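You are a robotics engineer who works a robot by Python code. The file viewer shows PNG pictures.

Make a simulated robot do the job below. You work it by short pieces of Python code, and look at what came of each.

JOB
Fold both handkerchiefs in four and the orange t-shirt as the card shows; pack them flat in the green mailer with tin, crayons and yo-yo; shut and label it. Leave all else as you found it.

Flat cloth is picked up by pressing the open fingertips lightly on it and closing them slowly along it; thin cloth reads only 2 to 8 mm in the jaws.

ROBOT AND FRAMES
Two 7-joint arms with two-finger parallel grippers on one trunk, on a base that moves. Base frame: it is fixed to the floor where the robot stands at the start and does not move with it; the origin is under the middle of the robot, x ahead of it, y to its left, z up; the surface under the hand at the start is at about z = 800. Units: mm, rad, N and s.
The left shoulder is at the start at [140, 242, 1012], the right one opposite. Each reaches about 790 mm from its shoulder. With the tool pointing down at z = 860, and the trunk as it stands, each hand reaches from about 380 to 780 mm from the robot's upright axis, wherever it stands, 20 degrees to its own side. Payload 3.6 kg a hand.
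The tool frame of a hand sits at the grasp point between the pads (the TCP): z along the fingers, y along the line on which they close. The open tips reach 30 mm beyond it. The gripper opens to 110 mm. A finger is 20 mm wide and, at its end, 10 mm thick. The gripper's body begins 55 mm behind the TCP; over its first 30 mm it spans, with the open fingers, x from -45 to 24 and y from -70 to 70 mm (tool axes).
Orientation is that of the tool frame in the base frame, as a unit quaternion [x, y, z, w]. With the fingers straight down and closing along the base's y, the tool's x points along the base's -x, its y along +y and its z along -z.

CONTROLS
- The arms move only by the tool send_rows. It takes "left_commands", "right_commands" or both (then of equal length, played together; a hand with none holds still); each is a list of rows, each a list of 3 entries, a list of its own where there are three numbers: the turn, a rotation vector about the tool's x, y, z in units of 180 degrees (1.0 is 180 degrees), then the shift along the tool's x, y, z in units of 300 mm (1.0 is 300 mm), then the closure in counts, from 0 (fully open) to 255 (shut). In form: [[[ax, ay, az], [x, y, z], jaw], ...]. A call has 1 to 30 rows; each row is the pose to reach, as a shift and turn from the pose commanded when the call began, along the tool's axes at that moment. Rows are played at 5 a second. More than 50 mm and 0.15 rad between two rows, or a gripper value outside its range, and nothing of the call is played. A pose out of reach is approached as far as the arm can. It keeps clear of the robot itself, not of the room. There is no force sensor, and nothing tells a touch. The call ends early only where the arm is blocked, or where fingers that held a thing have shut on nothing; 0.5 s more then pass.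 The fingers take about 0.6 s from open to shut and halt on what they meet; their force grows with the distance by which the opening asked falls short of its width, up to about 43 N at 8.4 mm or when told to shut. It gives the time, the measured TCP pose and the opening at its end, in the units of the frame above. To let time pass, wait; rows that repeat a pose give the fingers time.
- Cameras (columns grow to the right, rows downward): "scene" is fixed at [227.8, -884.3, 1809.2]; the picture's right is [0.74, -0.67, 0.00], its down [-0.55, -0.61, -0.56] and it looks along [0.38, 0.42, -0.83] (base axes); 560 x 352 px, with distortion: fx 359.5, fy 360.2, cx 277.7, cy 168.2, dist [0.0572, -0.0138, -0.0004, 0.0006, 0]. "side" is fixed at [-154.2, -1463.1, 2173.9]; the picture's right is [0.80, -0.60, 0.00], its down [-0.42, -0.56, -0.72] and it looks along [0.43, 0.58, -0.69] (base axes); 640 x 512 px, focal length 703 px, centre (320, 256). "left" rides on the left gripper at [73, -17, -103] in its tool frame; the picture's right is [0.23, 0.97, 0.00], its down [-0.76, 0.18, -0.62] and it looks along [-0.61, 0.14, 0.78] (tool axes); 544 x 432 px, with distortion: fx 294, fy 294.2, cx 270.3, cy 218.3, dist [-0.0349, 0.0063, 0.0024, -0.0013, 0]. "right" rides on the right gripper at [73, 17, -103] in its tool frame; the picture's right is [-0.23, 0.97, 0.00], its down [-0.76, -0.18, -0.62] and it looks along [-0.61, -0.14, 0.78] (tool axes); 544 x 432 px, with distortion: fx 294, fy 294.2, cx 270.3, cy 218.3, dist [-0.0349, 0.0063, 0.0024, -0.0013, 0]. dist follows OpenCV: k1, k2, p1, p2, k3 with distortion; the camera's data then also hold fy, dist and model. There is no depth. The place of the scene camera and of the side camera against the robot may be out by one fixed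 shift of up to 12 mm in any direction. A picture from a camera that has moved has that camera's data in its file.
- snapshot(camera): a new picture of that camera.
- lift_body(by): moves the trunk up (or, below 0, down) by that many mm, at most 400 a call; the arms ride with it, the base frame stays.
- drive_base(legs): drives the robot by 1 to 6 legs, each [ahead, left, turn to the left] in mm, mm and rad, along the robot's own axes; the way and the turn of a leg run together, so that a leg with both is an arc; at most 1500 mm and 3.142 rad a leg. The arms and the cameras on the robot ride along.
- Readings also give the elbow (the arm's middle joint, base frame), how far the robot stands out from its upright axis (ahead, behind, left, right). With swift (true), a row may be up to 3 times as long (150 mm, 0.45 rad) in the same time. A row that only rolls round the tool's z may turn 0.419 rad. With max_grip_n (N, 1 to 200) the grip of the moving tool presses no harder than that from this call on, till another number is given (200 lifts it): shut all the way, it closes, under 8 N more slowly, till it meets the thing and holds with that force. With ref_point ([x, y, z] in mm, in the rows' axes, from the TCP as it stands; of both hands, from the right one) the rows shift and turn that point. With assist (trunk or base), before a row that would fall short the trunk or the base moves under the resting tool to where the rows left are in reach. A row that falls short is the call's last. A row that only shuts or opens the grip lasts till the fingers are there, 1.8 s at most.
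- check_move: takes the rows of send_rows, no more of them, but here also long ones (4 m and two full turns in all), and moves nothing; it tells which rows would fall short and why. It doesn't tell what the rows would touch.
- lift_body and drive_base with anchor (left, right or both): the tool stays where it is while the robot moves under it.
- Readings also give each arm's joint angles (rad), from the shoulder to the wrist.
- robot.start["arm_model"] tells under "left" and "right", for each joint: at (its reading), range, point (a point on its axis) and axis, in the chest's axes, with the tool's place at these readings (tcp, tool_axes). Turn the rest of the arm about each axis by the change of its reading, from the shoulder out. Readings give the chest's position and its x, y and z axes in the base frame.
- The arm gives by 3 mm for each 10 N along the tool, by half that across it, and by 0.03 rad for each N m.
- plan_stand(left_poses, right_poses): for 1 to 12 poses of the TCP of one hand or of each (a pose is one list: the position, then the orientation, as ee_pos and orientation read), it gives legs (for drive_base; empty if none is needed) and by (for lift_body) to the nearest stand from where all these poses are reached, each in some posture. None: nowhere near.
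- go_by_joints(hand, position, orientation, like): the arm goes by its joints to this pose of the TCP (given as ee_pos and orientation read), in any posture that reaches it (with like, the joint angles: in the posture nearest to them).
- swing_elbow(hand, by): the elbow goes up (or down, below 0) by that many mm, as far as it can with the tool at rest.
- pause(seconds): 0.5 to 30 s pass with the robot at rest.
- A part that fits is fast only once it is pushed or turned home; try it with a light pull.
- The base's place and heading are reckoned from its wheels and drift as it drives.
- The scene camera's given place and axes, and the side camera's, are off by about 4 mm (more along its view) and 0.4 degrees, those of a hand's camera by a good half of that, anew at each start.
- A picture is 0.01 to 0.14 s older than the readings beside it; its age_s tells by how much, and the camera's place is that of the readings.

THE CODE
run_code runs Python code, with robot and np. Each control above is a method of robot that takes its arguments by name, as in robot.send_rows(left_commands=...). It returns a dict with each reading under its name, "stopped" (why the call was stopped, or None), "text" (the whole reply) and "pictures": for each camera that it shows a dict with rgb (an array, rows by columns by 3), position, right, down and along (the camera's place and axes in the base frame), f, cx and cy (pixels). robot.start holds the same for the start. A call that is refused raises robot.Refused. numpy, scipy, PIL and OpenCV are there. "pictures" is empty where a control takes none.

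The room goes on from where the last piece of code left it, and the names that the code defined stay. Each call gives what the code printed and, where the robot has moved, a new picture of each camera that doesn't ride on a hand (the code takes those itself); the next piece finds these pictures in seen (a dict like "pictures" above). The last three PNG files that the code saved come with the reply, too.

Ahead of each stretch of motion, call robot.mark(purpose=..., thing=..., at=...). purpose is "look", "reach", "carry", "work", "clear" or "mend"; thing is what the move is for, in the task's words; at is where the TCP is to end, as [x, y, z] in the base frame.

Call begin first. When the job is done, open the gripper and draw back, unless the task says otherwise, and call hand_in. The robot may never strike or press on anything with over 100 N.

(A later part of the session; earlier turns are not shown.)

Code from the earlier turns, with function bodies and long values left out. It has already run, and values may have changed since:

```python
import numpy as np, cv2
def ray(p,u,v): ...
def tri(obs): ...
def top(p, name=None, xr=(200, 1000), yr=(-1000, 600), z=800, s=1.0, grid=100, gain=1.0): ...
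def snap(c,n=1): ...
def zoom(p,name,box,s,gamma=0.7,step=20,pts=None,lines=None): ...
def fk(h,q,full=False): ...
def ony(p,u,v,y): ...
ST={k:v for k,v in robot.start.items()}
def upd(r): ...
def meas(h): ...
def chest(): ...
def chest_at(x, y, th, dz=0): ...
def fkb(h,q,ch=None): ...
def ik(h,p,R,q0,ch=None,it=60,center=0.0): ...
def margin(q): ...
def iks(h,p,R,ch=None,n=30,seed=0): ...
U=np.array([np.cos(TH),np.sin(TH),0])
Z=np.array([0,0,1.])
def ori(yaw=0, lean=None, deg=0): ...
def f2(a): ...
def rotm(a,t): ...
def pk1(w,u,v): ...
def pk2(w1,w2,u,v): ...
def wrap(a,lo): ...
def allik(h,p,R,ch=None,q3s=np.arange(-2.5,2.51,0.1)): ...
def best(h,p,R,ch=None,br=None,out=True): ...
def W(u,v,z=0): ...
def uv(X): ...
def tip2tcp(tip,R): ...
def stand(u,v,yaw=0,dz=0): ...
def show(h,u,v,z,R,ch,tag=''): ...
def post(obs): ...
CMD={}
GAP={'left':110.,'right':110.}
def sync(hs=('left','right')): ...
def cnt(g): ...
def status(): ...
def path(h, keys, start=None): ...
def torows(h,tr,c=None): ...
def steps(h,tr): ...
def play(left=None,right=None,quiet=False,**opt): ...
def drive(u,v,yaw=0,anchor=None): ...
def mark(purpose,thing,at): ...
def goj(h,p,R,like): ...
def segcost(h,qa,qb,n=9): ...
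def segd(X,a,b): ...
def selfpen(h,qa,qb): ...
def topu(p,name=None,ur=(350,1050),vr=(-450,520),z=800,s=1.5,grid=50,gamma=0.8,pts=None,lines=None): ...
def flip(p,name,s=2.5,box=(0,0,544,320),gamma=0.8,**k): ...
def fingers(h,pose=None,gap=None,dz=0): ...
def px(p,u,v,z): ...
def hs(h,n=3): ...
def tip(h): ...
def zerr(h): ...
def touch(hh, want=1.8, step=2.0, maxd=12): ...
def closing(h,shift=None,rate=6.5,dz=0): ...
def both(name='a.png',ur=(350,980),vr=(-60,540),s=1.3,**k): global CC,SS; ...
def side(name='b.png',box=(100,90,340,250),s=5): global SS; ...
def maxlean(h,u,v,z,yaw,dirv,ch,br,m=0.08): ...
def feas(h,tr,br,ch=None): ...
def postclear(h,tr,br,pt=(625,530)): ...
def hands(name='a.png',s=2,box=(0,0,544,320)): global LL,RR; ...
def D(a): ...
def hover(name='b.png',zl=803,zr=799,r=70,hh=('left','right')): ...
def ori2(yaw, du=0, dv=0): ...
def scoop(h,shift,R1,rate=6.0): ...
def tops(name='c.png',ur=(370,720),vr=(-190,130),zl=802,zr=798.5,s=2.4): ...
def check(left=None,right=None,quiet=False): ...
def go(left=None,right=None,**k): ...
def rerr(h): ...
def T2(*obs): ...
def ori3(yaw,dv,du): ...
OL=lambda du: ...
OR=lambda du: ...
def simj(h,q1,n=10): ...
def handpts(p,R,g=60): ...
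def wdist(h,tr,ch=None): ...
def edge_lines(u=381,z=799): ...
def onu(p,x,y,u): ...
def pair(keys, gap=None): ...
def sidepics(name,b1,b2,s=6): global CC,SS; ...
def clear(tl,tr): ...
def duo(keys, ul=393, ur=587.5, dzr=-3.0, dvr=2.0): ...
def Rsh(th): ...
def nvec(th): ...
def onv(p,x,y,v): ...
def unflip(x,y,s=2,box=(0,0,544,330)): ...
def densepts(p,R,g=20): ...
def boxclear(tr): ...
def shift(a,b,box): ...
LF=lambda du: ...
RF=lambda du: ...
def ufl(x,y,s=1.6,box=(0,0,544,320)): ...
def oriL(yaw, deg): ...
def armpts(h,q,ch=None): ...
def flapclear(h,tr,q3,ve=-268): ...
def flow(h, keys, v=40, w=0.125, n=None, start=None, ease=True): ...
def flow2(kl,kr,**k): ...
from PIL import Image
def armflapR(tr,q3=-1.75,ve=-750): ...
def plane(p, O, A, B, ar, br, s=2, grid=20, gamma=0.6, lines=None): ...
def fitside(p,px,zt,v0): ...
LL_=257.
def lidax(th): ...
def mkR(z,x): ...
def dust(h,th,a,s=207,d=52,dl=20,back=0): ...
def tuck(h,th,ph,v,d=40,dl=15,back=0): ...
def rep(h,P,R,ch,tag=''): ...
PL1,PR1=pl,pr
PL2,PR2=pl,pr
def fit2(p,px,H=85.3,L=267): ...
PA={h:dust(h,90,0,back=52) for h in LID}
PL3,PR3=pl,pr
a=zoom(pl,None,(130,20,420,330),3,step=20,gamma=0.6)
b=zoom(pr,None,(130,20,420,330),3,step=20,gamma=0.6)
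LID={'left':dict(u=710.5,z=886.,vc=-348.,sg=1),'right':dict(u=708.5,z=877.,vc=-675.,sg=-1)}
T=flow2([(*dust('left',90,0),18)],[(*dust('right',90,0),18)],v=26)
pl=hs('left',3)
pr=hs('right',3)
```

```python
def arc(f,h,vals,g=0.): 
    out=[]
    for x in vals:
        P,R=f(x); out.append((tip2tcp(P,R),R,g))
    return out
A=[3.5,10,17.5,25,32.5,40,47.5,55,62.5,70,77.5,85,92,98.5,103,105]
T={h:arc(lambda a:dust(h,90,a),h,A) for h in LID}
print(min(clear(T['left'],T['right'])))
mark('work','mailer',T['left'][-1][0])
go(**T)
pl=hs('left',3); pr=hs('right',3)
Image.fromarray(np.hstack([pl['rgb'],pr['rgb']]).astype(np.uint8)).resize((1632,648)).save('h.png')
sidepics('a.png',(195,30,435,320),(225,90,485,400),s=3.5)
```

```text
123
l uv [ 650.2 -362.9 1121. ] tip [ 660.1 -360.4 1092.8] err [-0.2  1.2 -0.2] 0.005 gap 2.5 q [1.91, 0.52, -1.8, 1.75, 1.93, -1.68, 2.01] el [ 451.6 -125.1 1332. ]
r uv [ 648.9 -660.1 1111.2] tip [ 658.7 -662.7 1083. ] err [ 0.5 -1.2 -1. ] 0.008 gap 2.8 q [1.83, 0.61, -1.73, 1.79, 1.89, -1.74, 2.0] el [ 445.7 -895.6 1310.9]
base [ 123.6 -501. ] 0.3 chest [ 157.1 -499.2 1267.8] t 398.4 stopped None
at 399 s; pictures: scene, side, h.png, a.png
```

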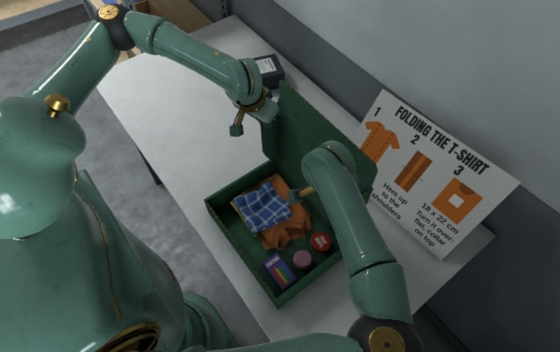

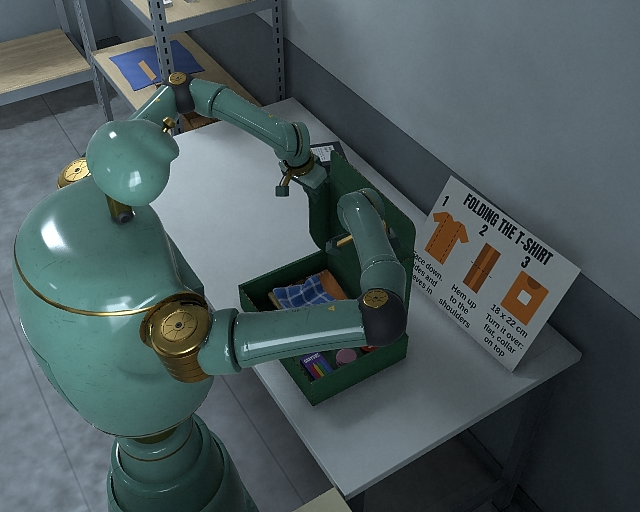

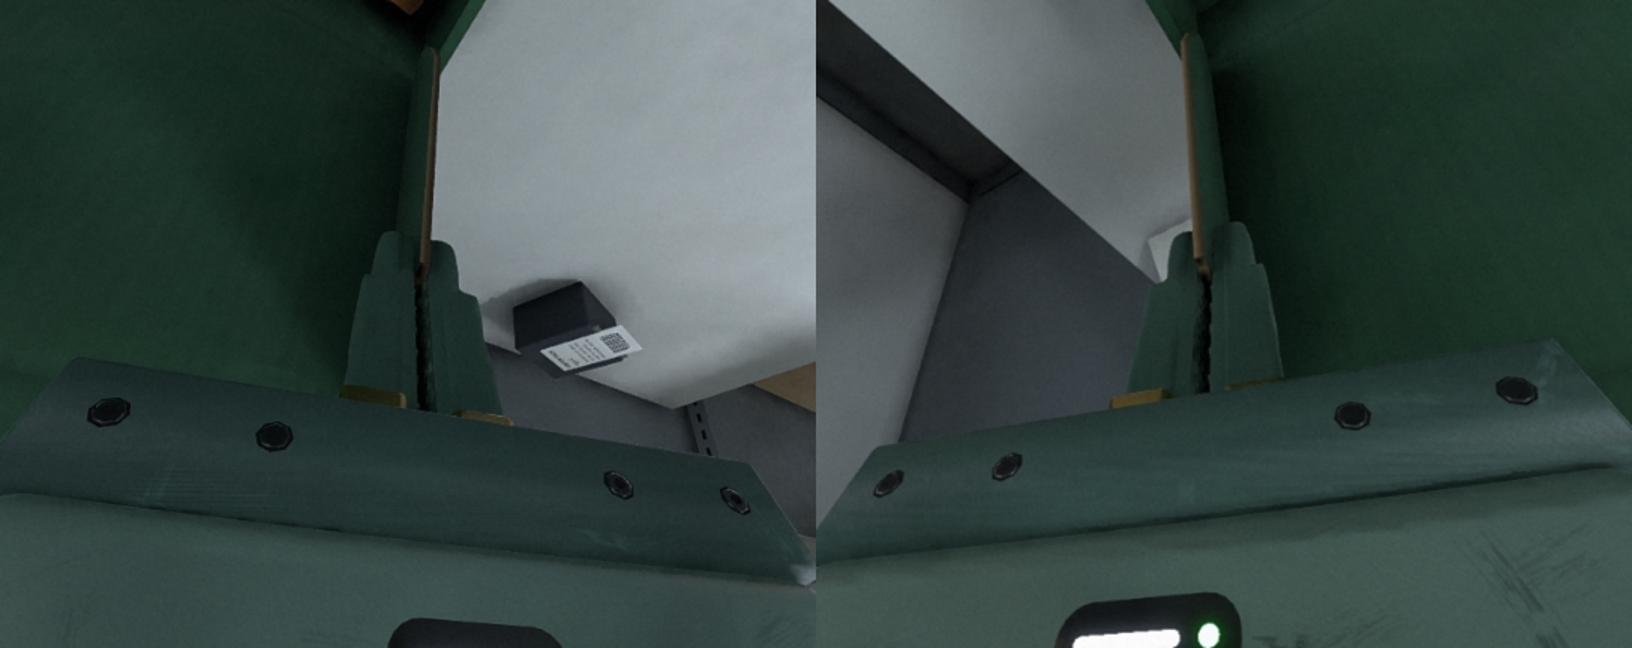

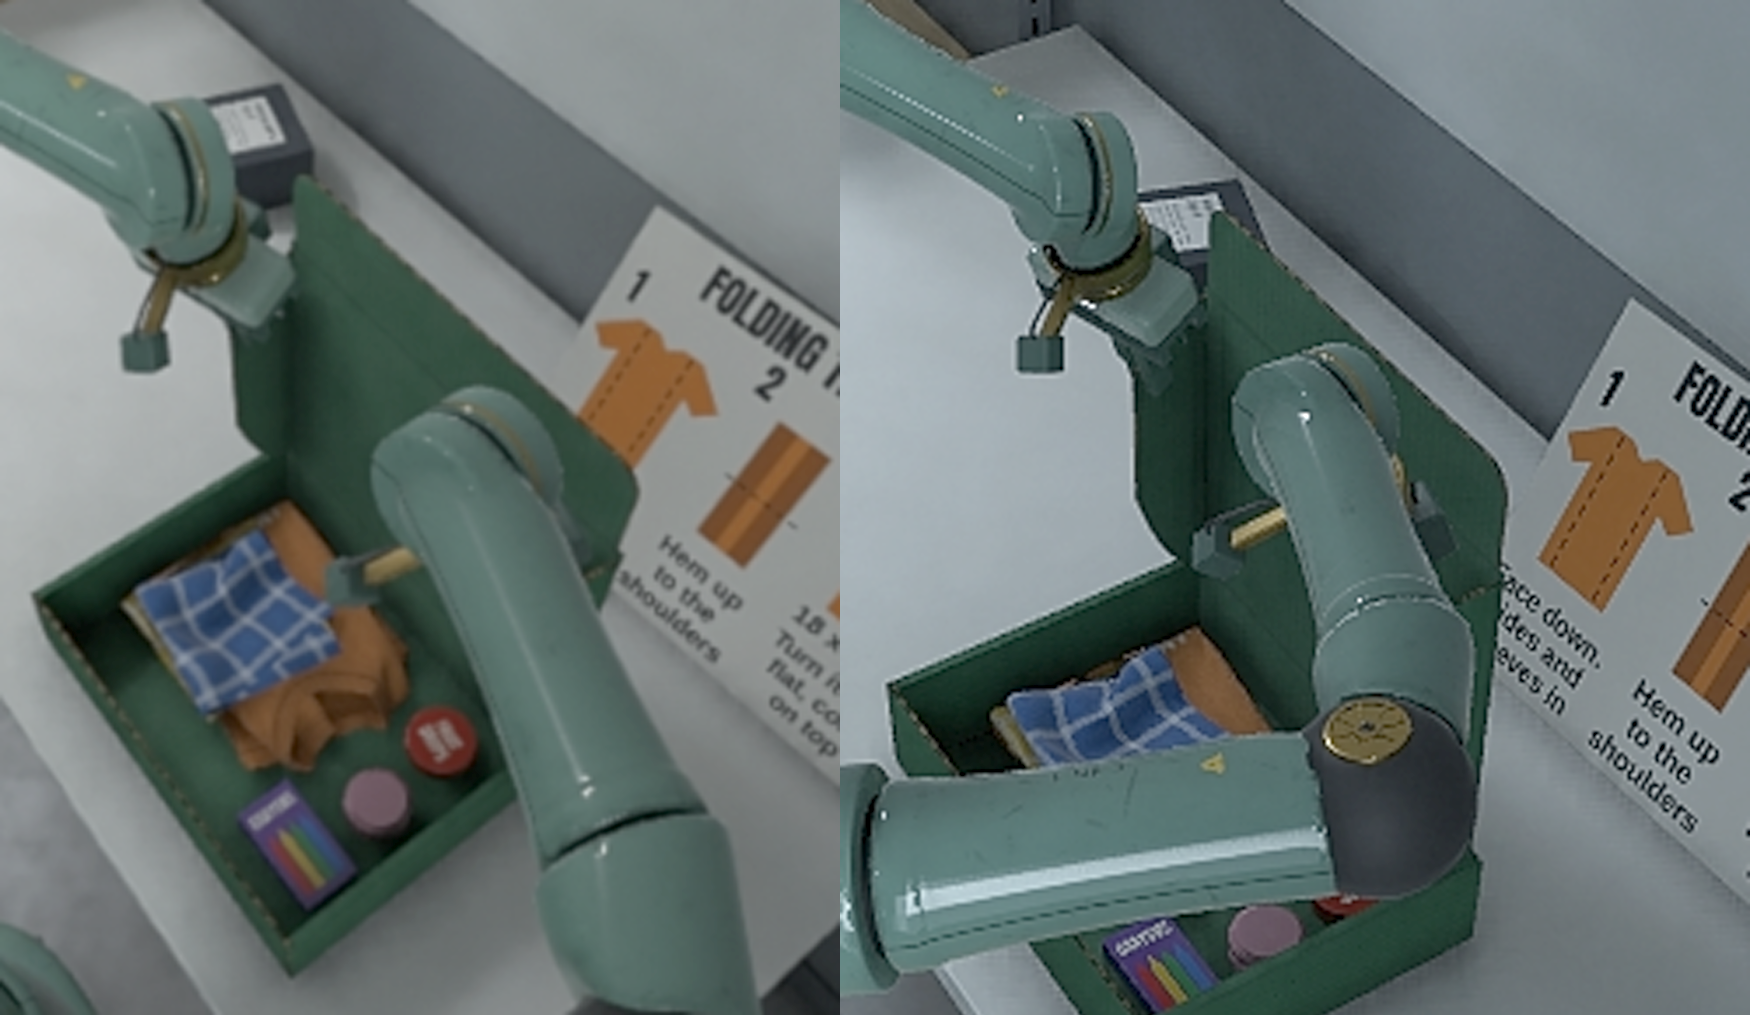

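```python
for h in LID: GAP[h]=13
go(**{h:path(h,[(None,None,26,1),(None,None,50,2)]) for h in LID})
pl=hs('left',3); pr=hs('right',3)
Image.fromarray(np.hstack([pl['rgb'],pr['rgb']]).astype(np.uint8)).resize((1632,648)).save('h.png')
sidepics('a.png',(195,30,435,320),(225,90,485,400),s=3.5)
```

```text
l uv [ 650.6 -364.4 1121.1] tip [ 660.5 -361.8 1092.9] err [ 0.3 -0.3 -0.1] 0.006 gap 49.9 q [1.91, 0.52, -1.8, 1.74, 1.93, -1.68, 2.01] el [ 452.6 -126.  1331.7]
r uv [ 648.5 -659.  1112.2] tip [ 658.5 -661.6 1084. ] err [ 0.1 -0.1  0. ] 0.003 gap 50.2 q [1.84, 0.61, -1.73, 1.8, 1.89, -1.74, 2.0] el [ 445.7 -895.6 1310.9]
base [ 123.6 -501.1] 0.3 chest [ 157.1 -499.2 1267.8] t 399.6 stopped None
at 400 s; pictures: scene, side, h.png, a.png
```

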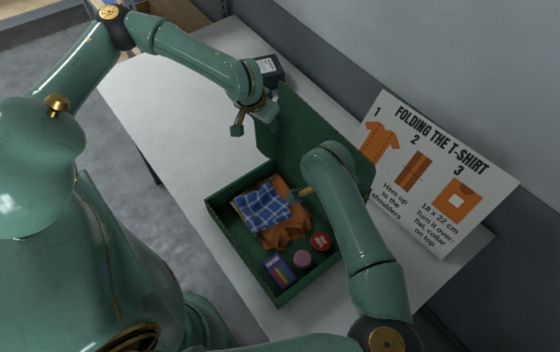

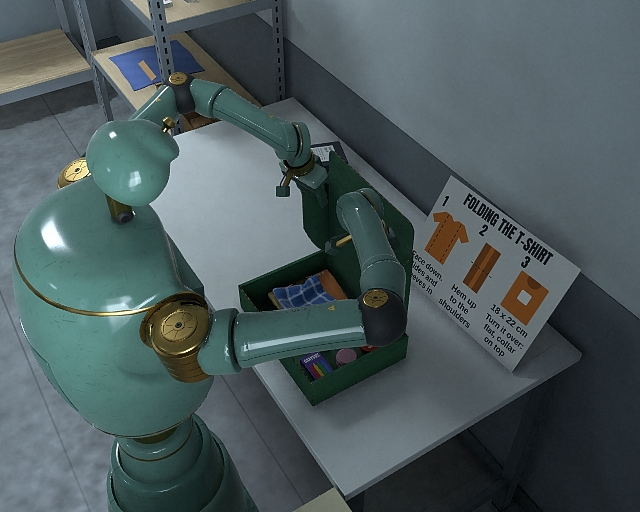

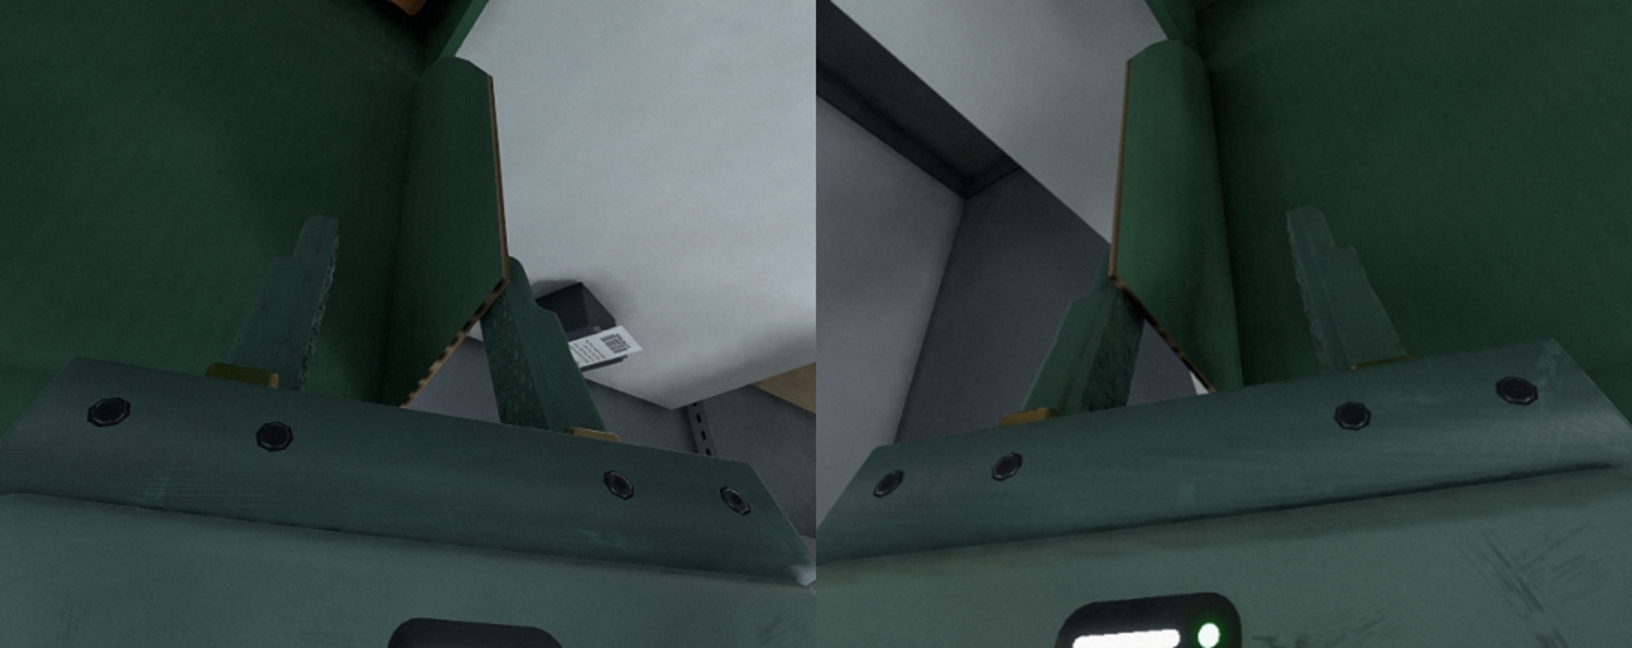

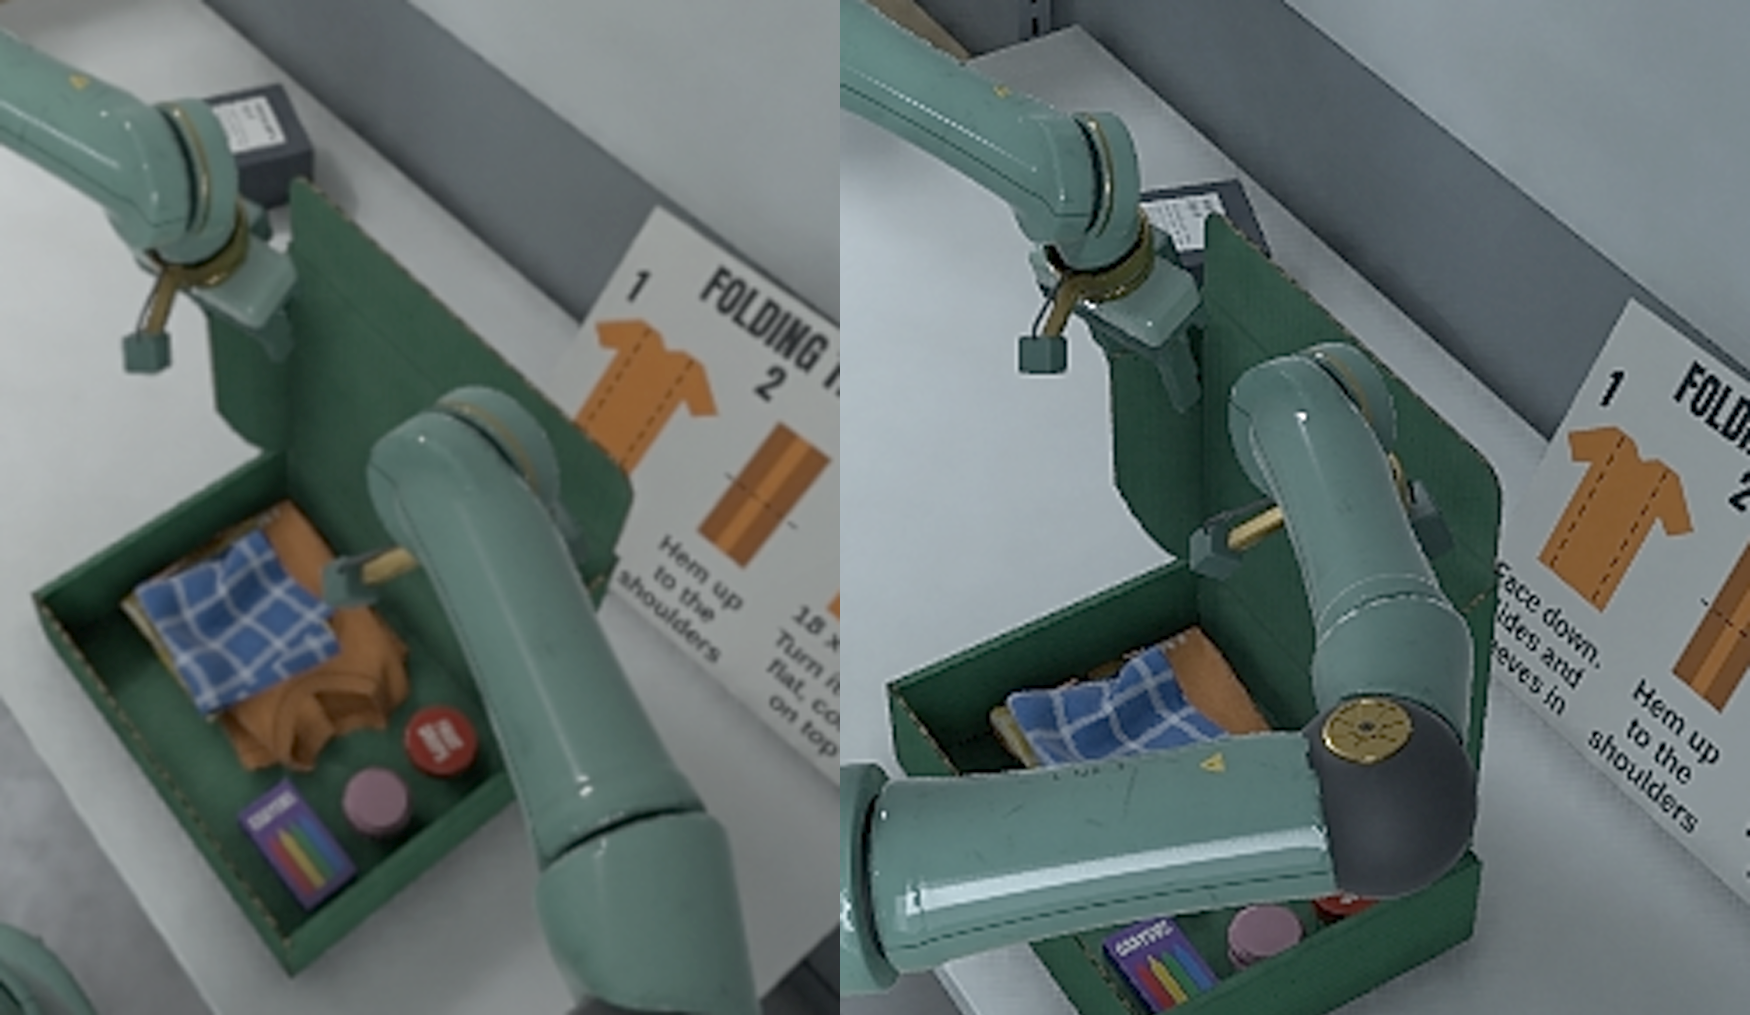

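```python
go(**{h:path(h,[(None,None,100,3)]) for h in LID})
pl=hs('left',3); pr=hs('right',3)
Image.fromarray(np.hstack([pl['rgb'],pr['rgb']]).astype(np.uint8)).resize((1632,648)).save('h.png')
sidepics('a.png',(195,30,435,320),(225,90,485,400),s=3.5)
```

```text
l uv [ 651.1 -363.7 1121.4] tip [ 661.  -361.2 1093.2] err [0.7 0.4 0.2] 0.005 gap 100.1 q [1.91, 0.52, -1.8, 1.74, 1.93, -1.68, 2.0] el [ 451.8 -126.2 1331.9]
r uv [ 648.7 -659.  1112.2] tip [ 658.6 -661.6 1084. ] err [ 0.3 -0.1  0. ] 0.002 gap 100.4 q [1.83, 0.61, -1.73, 1.79, 1.89, -1.74, 2.0] el [ 445.7 -895.6 1310.9]
base [ 123.6 -501.1] 0.3 chest [ 157.  -499.2 1267.8] t 401.2 stopped None
at 401 s; pictures: scene, side, h.png, a.png
```

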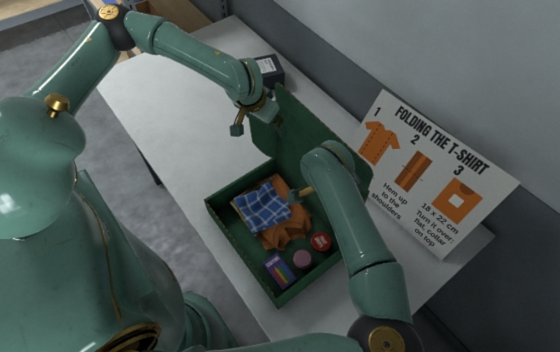

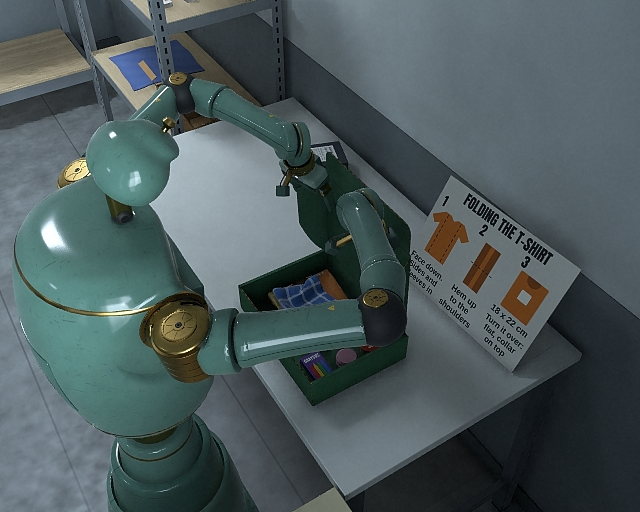

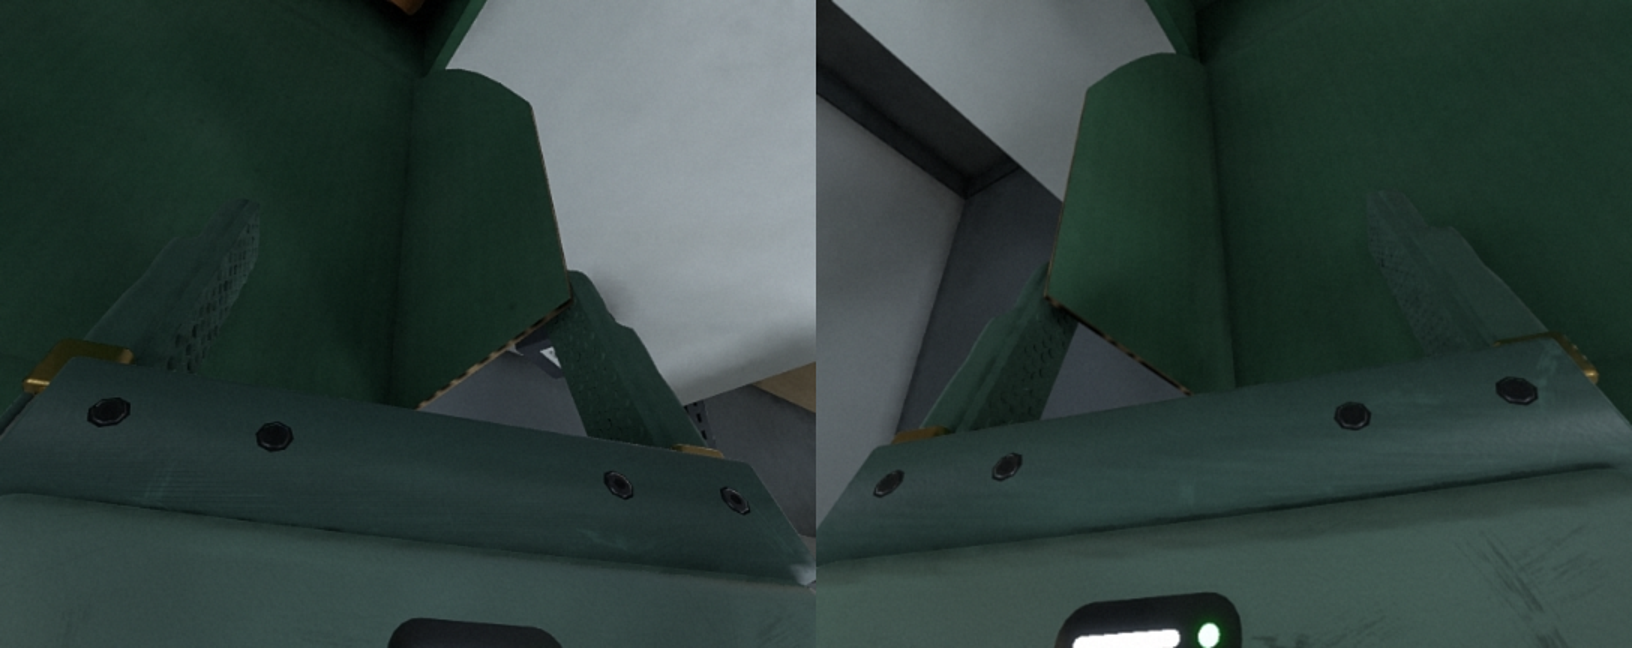

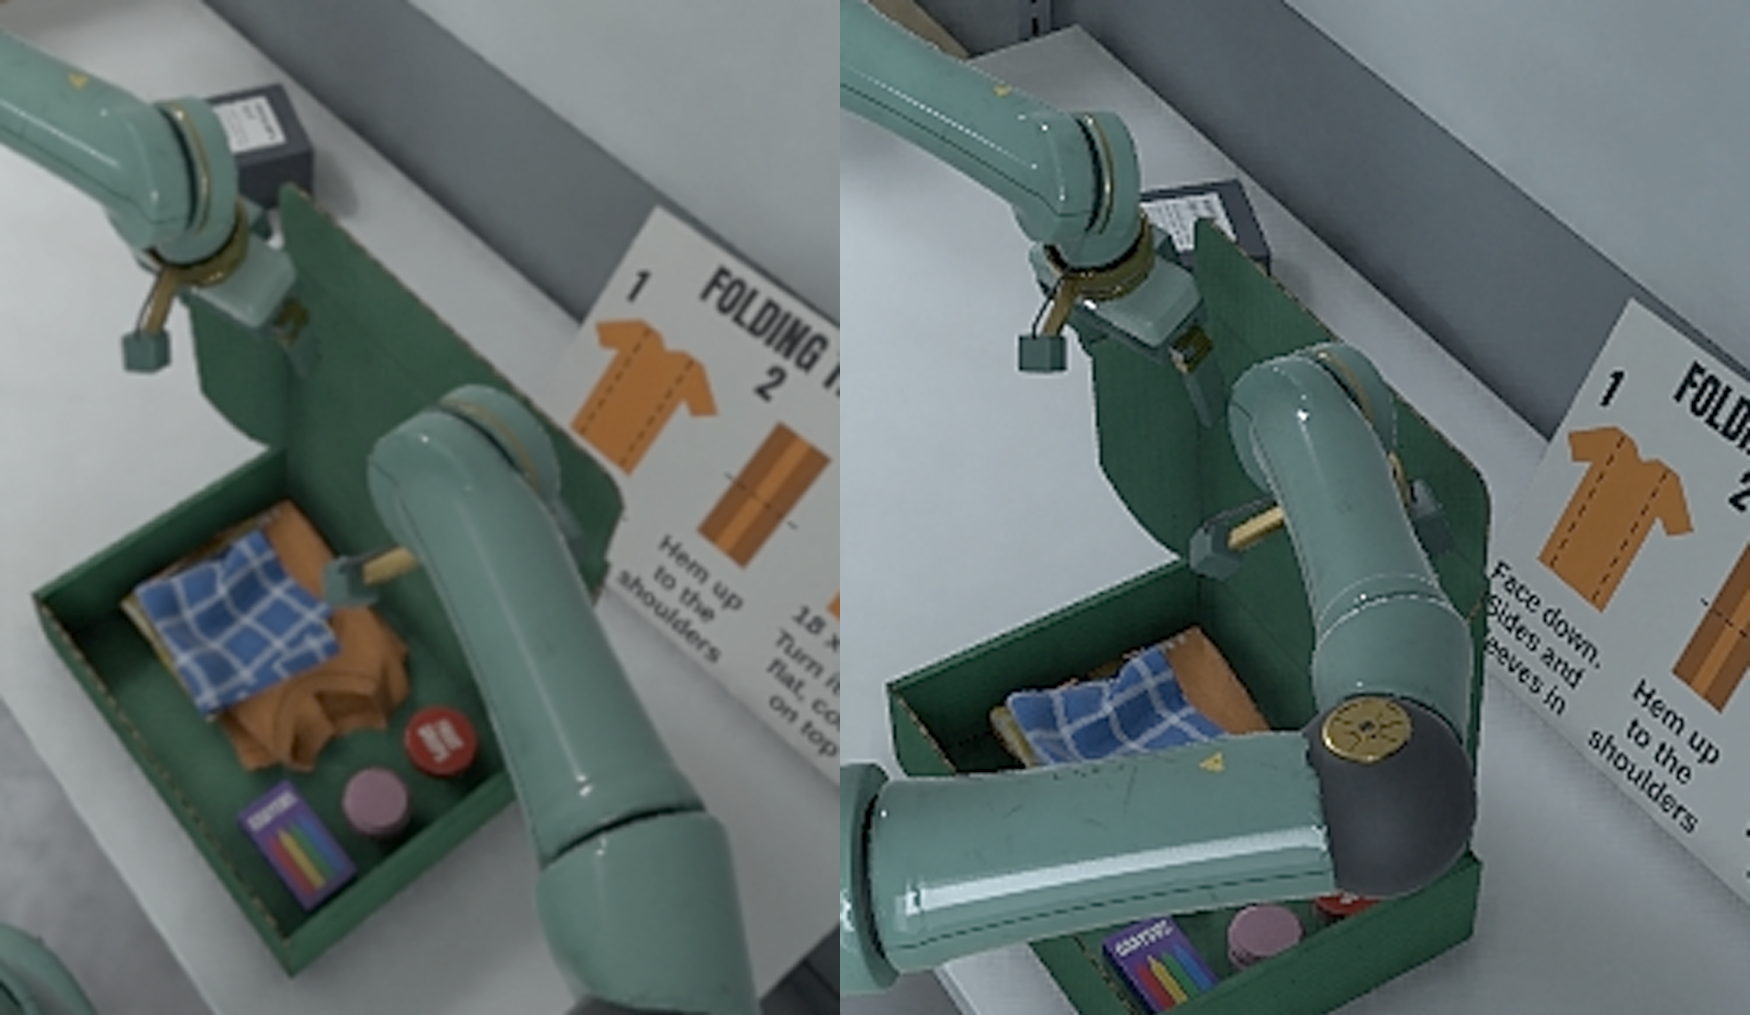

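```python
ch=chest()
for h,kw in (('left',dict(dl=20)),('right',dict(s=200,d=57,dl=38)),('right',dict(s=200,d=57,dl=30))):
    for th in (90,70,50,40,32): rep(h,*dust(h,th,93,**kw),ch,'th%d'%th)
a=topu(pl,None,ur=(640,730),vr=(-400,-320),z=822,s=8,grid=10,gamma=0.45); b=topu(pl,None,ur=(640,730),vr=(-400,-320),z=884,s=8,grid=10,gamma=0.45)
Image.fromarray(np.hstack([a,b])).save('a.png'); print(uv(pl['position']))
```

```text
l th90 [659.0, -351.0, 1093.0] [1.91, 0.6, -1.8, 1.79, 1.9, -1.59, 1.74] el[441.0, -104.0, 1330.0] m0.72
l th70 [591.0, -351.0, 1063.0] [2.2, 0.53, -2.3, 2.32, 1.25, -1.34, 2.43] el[424.0, -118.0, 1396.0] m0.19
l th50 [538.0, -351.0, 1011.0] [1.88, 0.31, -2.5, 2.5, 0.99, -2.15, -2.98] el[475.0, -177.0, 1311.0] m0.01
l th40 [519.0, -351.0, 979.0] [1.17, 0.64, -2.1, 2.41, 0.47, -2.41, 2.86] el[401.0, -90.0, 1129.0] m0.10
l th32 [507.0, -351.0, 952.0] [0.89, 0.67, -2.0, 2.26, 0.02, -2.28, 2.69] el[354.0, -83.0, 1076.0] m0.25
r th90 [652.0, -672.0, 1077.0] [2.06, 0.69, -2.1, 2.11, 1.38, -1.36, 2.04] el[420.0, -918.0, 1353.0] m0.41
r th70 [587.0, -672.0, 1045.0] [2.0, 0.57, -2.4, 2.46, 0.87, -1.8, 2.85] el[442.0, -892.0, 1337.0] m0.06
r th50 [536.0, -672.0, 994.0] [1.14, 0.74, -2.1, 2.38, 0.22, -2.32, 2.78] el[386.0, -932.0, 1132.0] m0.14
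r th40 [519.0, -672.0, 962.0] [0.76, 0.76, -1.9, 2.18, -0.3, -2.14, 2.62] el[324.0, -935.0, 1070.0] m0.33
r th32 [509.0, -672.0, 935.0] [0.25, 0.73, -1.4, 1.97, -0.9, -1.71, 2.44] el[225.0, -926.0, 1018.0] m0.54
r th90 [652.0, -672.0, 1077.0] [2.01, 0.69, -2.0, 2.01, 1.59, -1.4, 1.87] el[423.0, -919.0, 1344.0] m0.51
r th70 [587.0, -672.0, 1045.0] [2.11, 0.58, -2.4, 2.43, 0.97, -1.56, 2.69] el[432.0, -894.0, 1365.0] m0.08
r th50 [536.0, -672.0, 994.0] [1.33, 0.71, -2.2, 2.45, 0.49, -2.32, 2.88] el[412.0, -925.0, 1170.0] m0.07
r th40 [519.0, -672.0, 962.0] [0.91, 0.76, -2.0, 2.28, -0.05, -2.21, 2.67] el[349.0, -937.0, 1092.0] m0.23
r th32 [509.0, -672.0, 935.0] [0.61, 0.76, -1.8, 2.1, -0.45, -2.02, 2.58] el[296.0, -935.0, 1051.0] m0.42
[ 554.8 -409.  1191.8]
at 401 s; pictures: a.png
```

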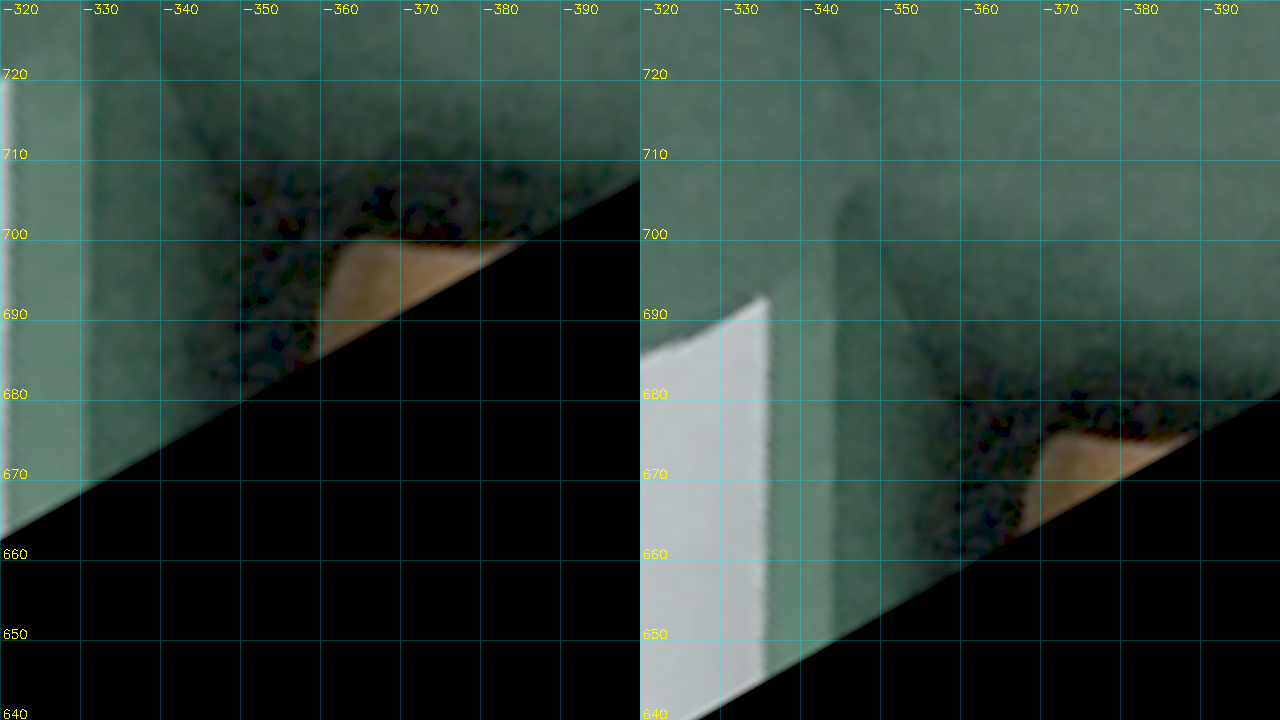

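```python
c0,A0_=chest()
def straddle(th,ph,v,lam,g,dc=45,sv=8,h='left'):
    M=LID[h]; es,n=lidax(th); et=es*np.cos(np.radians(ph))+n*np.sin(np.radians(ph)); no=es*np.sin(np.radians(ph))-n*np.cos(np.radians(ph))
    P=W(M['u'],v,M['z'])+LL_*es+dc*et+1.5*no; R=ori3(-90,sv,-lam); y=R.as_matrix()[:,1]; y=y*np.sign(y@U)
    return P+y*g/2,R
for du in (-80,-120,-160):
    ch=(c0+U*du,A0_); print('---',du,uv(ch[0]))
    rep('left',*dust('left',90,105),ch,'now')
    for h,kw in (('left',dict(dl=20)),('right',dict(s=200,d=57,dl=36))):
        for th in (90,70,50,40,32): rep(h,*dust(h,th,93,**kw),ch,'th%d'%th)
    for th,ph,lam in ((32,0,0),(32,90,12),(13,100,19)): rep('left',*straddle(th,ph,-500,lam,75),ch,'str')
    rep('left',W(480,-500,886),ori3(-90,8,0),ch,'press')
```

```text
--- -80 [  77.  -499.2 1267.8]
l now [660.0, -361.0, 1093.0] [1.74, 0.39, -1.6, 1.33, 1.87, -1.77, 1.76] el[394.0, -166.0, 1291.0] m0.79
l th90 [659.0, -351.0, 1093.0] [1.74, 0.46, -1.6, 1.39, 1.86, -1.68, 1.5] el[386.0, -143.0, 1291.0] m0.86
l th70 [591.0, -351.0, 1063.0] [1.92, 0.62, -2.0, 2.02, 1.3, -1.4, 2.07] el[358.0, -96.0, 1324.0] m0.49
l th50 [538.0, -351.0, 1011.0] [1.71, 0.59, -2.2, 2.27, 0.74, -1.82, 2.69] el[368.0, -103.0, 1263.0] m0.24
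l th40 [519.0, -351.0, 979.0] [1.36, 0.63, -2.1, 2.23, 0.43, -2.03, 2.71] el[346.0, -93.0, 1174.0] m0.29
l th32 [507.0, -351.0, 952.0] [1.0, 0.67, -1.9, 2.11, 0.02, -1.97, 2.56] el[297.0, -84.0, 1100.0] m0.40
r th90 [652.0, -672.0, 1077.0] [1.73, 0.65, -1.7, 1.74, 1.44, -1.48, 1.7] el[363.0, -905.0, 1281.0] m0.78
r th70 [587.0, -672.0, 1045.0] [1.89, 0.66, -2.2, 2.17, 0.83, -1.5, 2.44] el[355.0, -913.0, 1310.0] m0.34
r th50 [536.0, -672.0, 994.0] [1.35, 0.71, -2.1, 2.2, 0.28, -1.98, 2.69] el[334.0, -924.0, 1176.0] m0.31
r th40 [519.0, -672.0, 962.0] [0.89, 0.74, -1.8, 2.05, -0.23, -1.88, 2.53] el[272.0, -931.0, 1089.0] m0.46
r th32 [509.0, -672.0, 935.0] [0.38, 0.68, -1.3, 1.87, -0.82, -1.51, 2.35] el[181.0, -914.0, 1019.0] m0.64
l str [493.0, -500.0, 1047.0] [1.68, 0.29, -1.6, 1.65, 2.13, -1.69, 0.29] el[402.0, -194.0, 1272.0] m0.69
l str [504.0, -500.0, 993.0] [1.51, 0.32, -1.6, 1.77, 1.72, -1.63, 0.38] el[398.0, -187.0, 1223.0] m0.72
l str [492.0, -500.0, 911.0] [1.43, 0.3, -1.8, 1.81, 1.34, -1.44, 0.49] el[392.0, -191.0, 1190.0] m0.70
l press [480.0, -500.0, 886.0] [1.28, 0.27, -1.6, 1.56, 1.7, -1.55, 0.19] el[382.0, -201.0, 1152.0] m0.67
--- -120 [  37.  -499.2 1267.8]
l now [660.0, -361.0, 1093.0] [1.73, 0.28, -1.6, 1.06, 1.86, -1.71, 1.58] el[362.0, -199.0, 1289.0] m0.68
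l th90 [659.0, -351.0, 1093.0] [1.73, 0.36, -1.6, 1.13, 1.87, -1.63, 1.34] el[357.0, -175.0, 1289.0] m0.76
l th70 [591.0, -351.0, 1063.0] [1.83, 0.6, -1.9, 1.85, 1.31, -1.37, 1.91] el[326.0, -103.0, 1303.0] m0.66
l th50 [538.0, -351.0, 1011.0] [1.66, 0.61, -2.1, 2.14, 0.69, -1.66, 2.51] el[324.0, -97.0, 1252.0] m0.37
l th40 [519.0, -351.0, 979.0] [1.34, 0.65, -2.0, 2.11, 0.36, -1.84, 2.56] el[303.0, -90.0, 1172.0] m0.40
l th32 [507.0, -351.0, 952.0] [1.0, 0.67, -1.8, 2.01, -0.02, -1.79, 2.46] el[259.0, -86.0, 1101.0] m0.50
r th90 [652.0, -672.0, 1077.0] [1.58, 0.58, -1.5, 1.54, 1.41, -1.52, 1.54] el[334.0, -885.0, 1248.0] m0.97
r th70 [587.0, -672.0, 1045.0] [1.74, 0.69, -2.0, 2.02, 0.82, -1.44, 2.21] el[314.0, -919.0, 1275.0] m0.49
r th50 [536.0, -672.0, 994.0] [1.33, 0.71, -2.0, 2.09, 0.22, -1.8, 2.56] el[294.0, -924.0, 1174.0] m0.43
r th40 [519.0, -672.0, 962.0] [0.81, 0.73, -1.6, 1.95, -0.32, -1.65, 2.38] el[224.0, -926.0, 1077.0] m0.56
r th32 [509.0, -672.0, 935.0] [0.32, 0.6, -1.1, 1.78, -0.92, -1.28, 2.25] el[135.0, -895.0, 1005.0] m0.74
l str [493.0, -500.0, 1047.0] [1.67, 0.24, -1.6, 1.46, 2.16, -1.7, 0.16] el[365.0, -210.0, 1271.0] m0.64
l str [504.0, -500.0, 993.0] [1.53, 0.28, -1.6, 1.6, 1.74, -1.58, 0.23] el[360.0, -198.0, 1226.0] m0.68
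l str [492.0, -500.0, 911.0] [1.29, 0.29, -1.6, 1.66, 1.34, -1.52, 0.3] el[342.0, -194.0, 1156.0] m0.70
l press [480.0, -500.0, 886.0] [1.31, 0.22, -1.6, 1.37, 1.75, -1.52, 0.04] el[347.0, -218.0, 1160.0] m0.62
--- -160 [  -3.  -499.2 1267.8]
l now [660.0, -361.0, 1093.0] [1.72, 0.1, -1.6, 0.66, 1.87, -1.64, 1.33] el[328.0, -253.0, 1287.0] m0.50
l th90 [659.0, -351.0, 1093.0] [1.72, 0.2, -1.6, 0.78, 1.89, -1.58, 1.12] el[326.0, -223.0, 1287.0] m0.60
l th70 [591.0, -351.0, 1063.0] [1.67, 0.57, -1.7, 1.67, 1.3, -1.41, 1.73] el[294.0, -113.0, 1266.0] m0.84
l th50 [538.0, -351.0, 1011.0] [1.6, 0.62, -2.0, 1.99, 0.66, -1.52, 2.35] el[284.0, -98.0, 1239.0] m0.52
l th40 [519.0, -351.0, 979.0] [1.31, 0.64, -1.9, 1.99, 0.31, -1.66, 2.43] el[262.0, -92.0, 1167.0] m0.53
l th32 [507.0, -351.0, 952.0] [0.99, 0.64, -1.7, 1.9, -0.06, -1.62, 2.36] el[222.0, -92.0, 1098.0] m0.62
r th90 [652.0, -672.0, 1077.0] [1.65, 0.48, -1.6, 1.31, 1.44, -1.37, 1.39] el[307.0, -859.0, 1264.0] m0.88
r th70 [587.0, -672.0, 1045.0] [1.66, 0.66, -1.9, 1.86, 0.81, -1.34, 2.06] el[280.0, -910.0, 1259.0] m0.66
r th50 [536.0, -672.0, 994.0] [1.3, 0.7, -1.9, 1.96, 0.17, -1.63, 2.44] el[255.0, -919.0, 1168.0] m0.56
r th40 [519.0, -672.0, 962.0] [0.8, 0.69, -1.5, 1.84, -0.35, -1.5, 2.3] el[190.0, -916.0, 1073.0] m0.68
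r th32 [509.0, -672.0, 935.0] [0.29, 0.48, -0.9, 1.66, -1.04, -1.05, 2.15] el[92.0, -866.0, 989.0] m0.85
l str [493.0, -500.0, 1047.0] [1.67, 0.17, -1.6, 1.24, 2.19, -1.72, 0.01] el[328.0, -232.0, 1270.0] m0.57
l str [504.0, -500.0, 993.0] [1.54, 0.23, -1.6, 1.41, 1.77, -1.54, 0.07] el[324.0, -215.0, 1229.0] m0.63
l str [492.0, -500.0, 911.0] [1.32, 0.25, -1.6, 1.49, 1.38, -1.43, 0.15] el[307.0, -207.0, 1165.0] m0.65
l press [480.0, -500.0, 886.0] [1.33, 0.14, -1.6, 1.15, 1.82, -1.49, -0.12] el[312.0, -242.0, 1167.0] m0.54
at 401 s; pictures: none, as the robot has not moved
```

```python
ims=[zoom(p,None,(0,150,200,300),3,step=20,gamma=0.7) for p in (PL1,PL2,PL3)]
Image.fromarray(np.hstack(ims)).save('a.png')
sd=snap('side',3); zoom(sd,'b.png',(200,380,460,512),4,step=20)
```

```text
at 401 s; pictures: a.png, b.png
```

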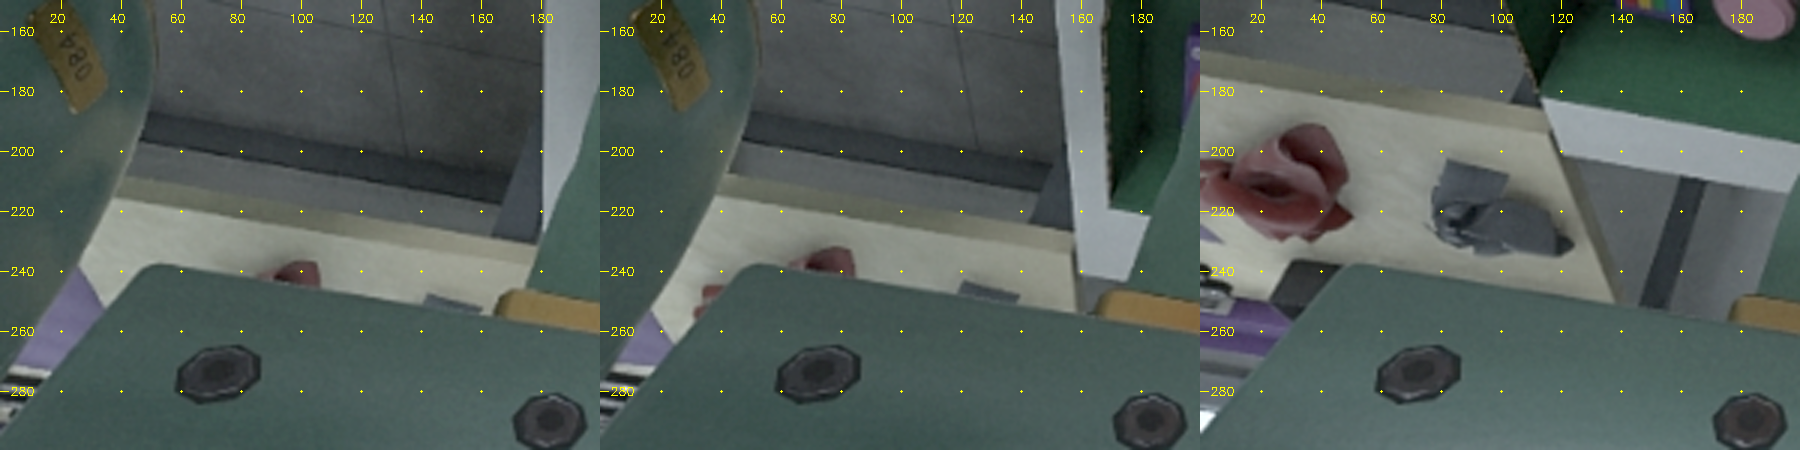

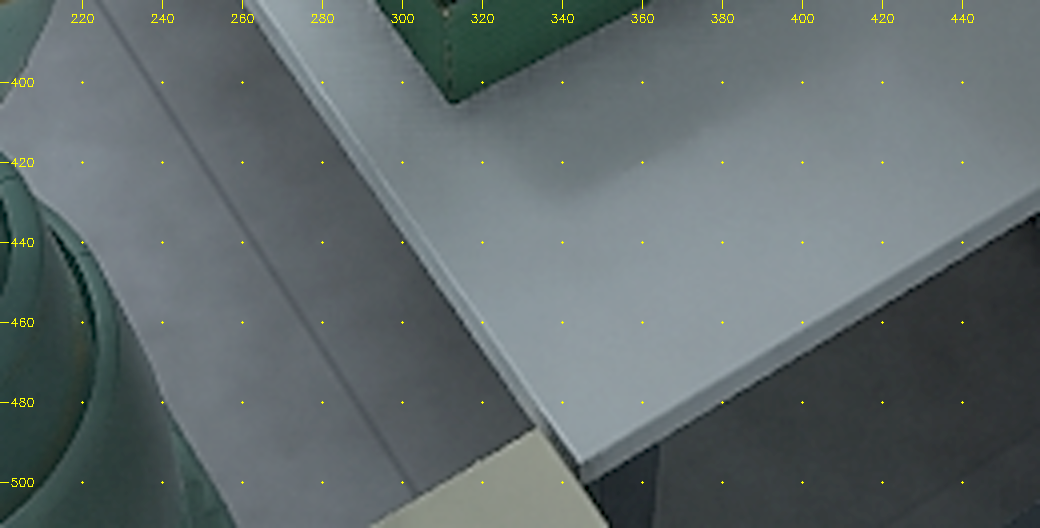

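```python
keep={h:CMD[h] for h in CMD}
mark('work','mailer',CMD['left'][0])
drive(-11,-501,0.3,anchor='both')
print({h:uv(CMD[h][0]-keep[h][0]).round(1) for h in CMD})
pl=hs('left',3); pr=hs('right',3)
Image.fromarray(np.hstack([pl['rgb'],pr['rgb']]).astype(np.uint8)).resize((1632,648)).save('h.png')
```

```text
l uv [ 649.2 -367.7 1120.8] tip [ 659.  -365.2 1092.6] err [0. 0. 0.] 0.0 gap 100.4 q [1.77, 0.22, -1.68, 0.94, 1.92, -1.64, 1.49] el [ 349.3 -217.4 1298.1]
r uv [ 645.2 -662.4 1112.1] tip [ 655.2 -665.1 1083.9] err [0. 0. 0.] 0.0 gap 100.4 q [1.72, 0.32, -1.62, 1.03, 1.85, -1.66, 1.5] el [ 343.9 -810.1 1286. ]
base [ -14.1 -501.7] -0.2 chest [  19.8 -498.1 1268. ] t 404.4 stopped None
{'left': array([-1.1, -3.6, -0.4]), 'right': array([-3.2, -3.5, -0.1])}
at 404 s; pictures: scene, side, h.png
```

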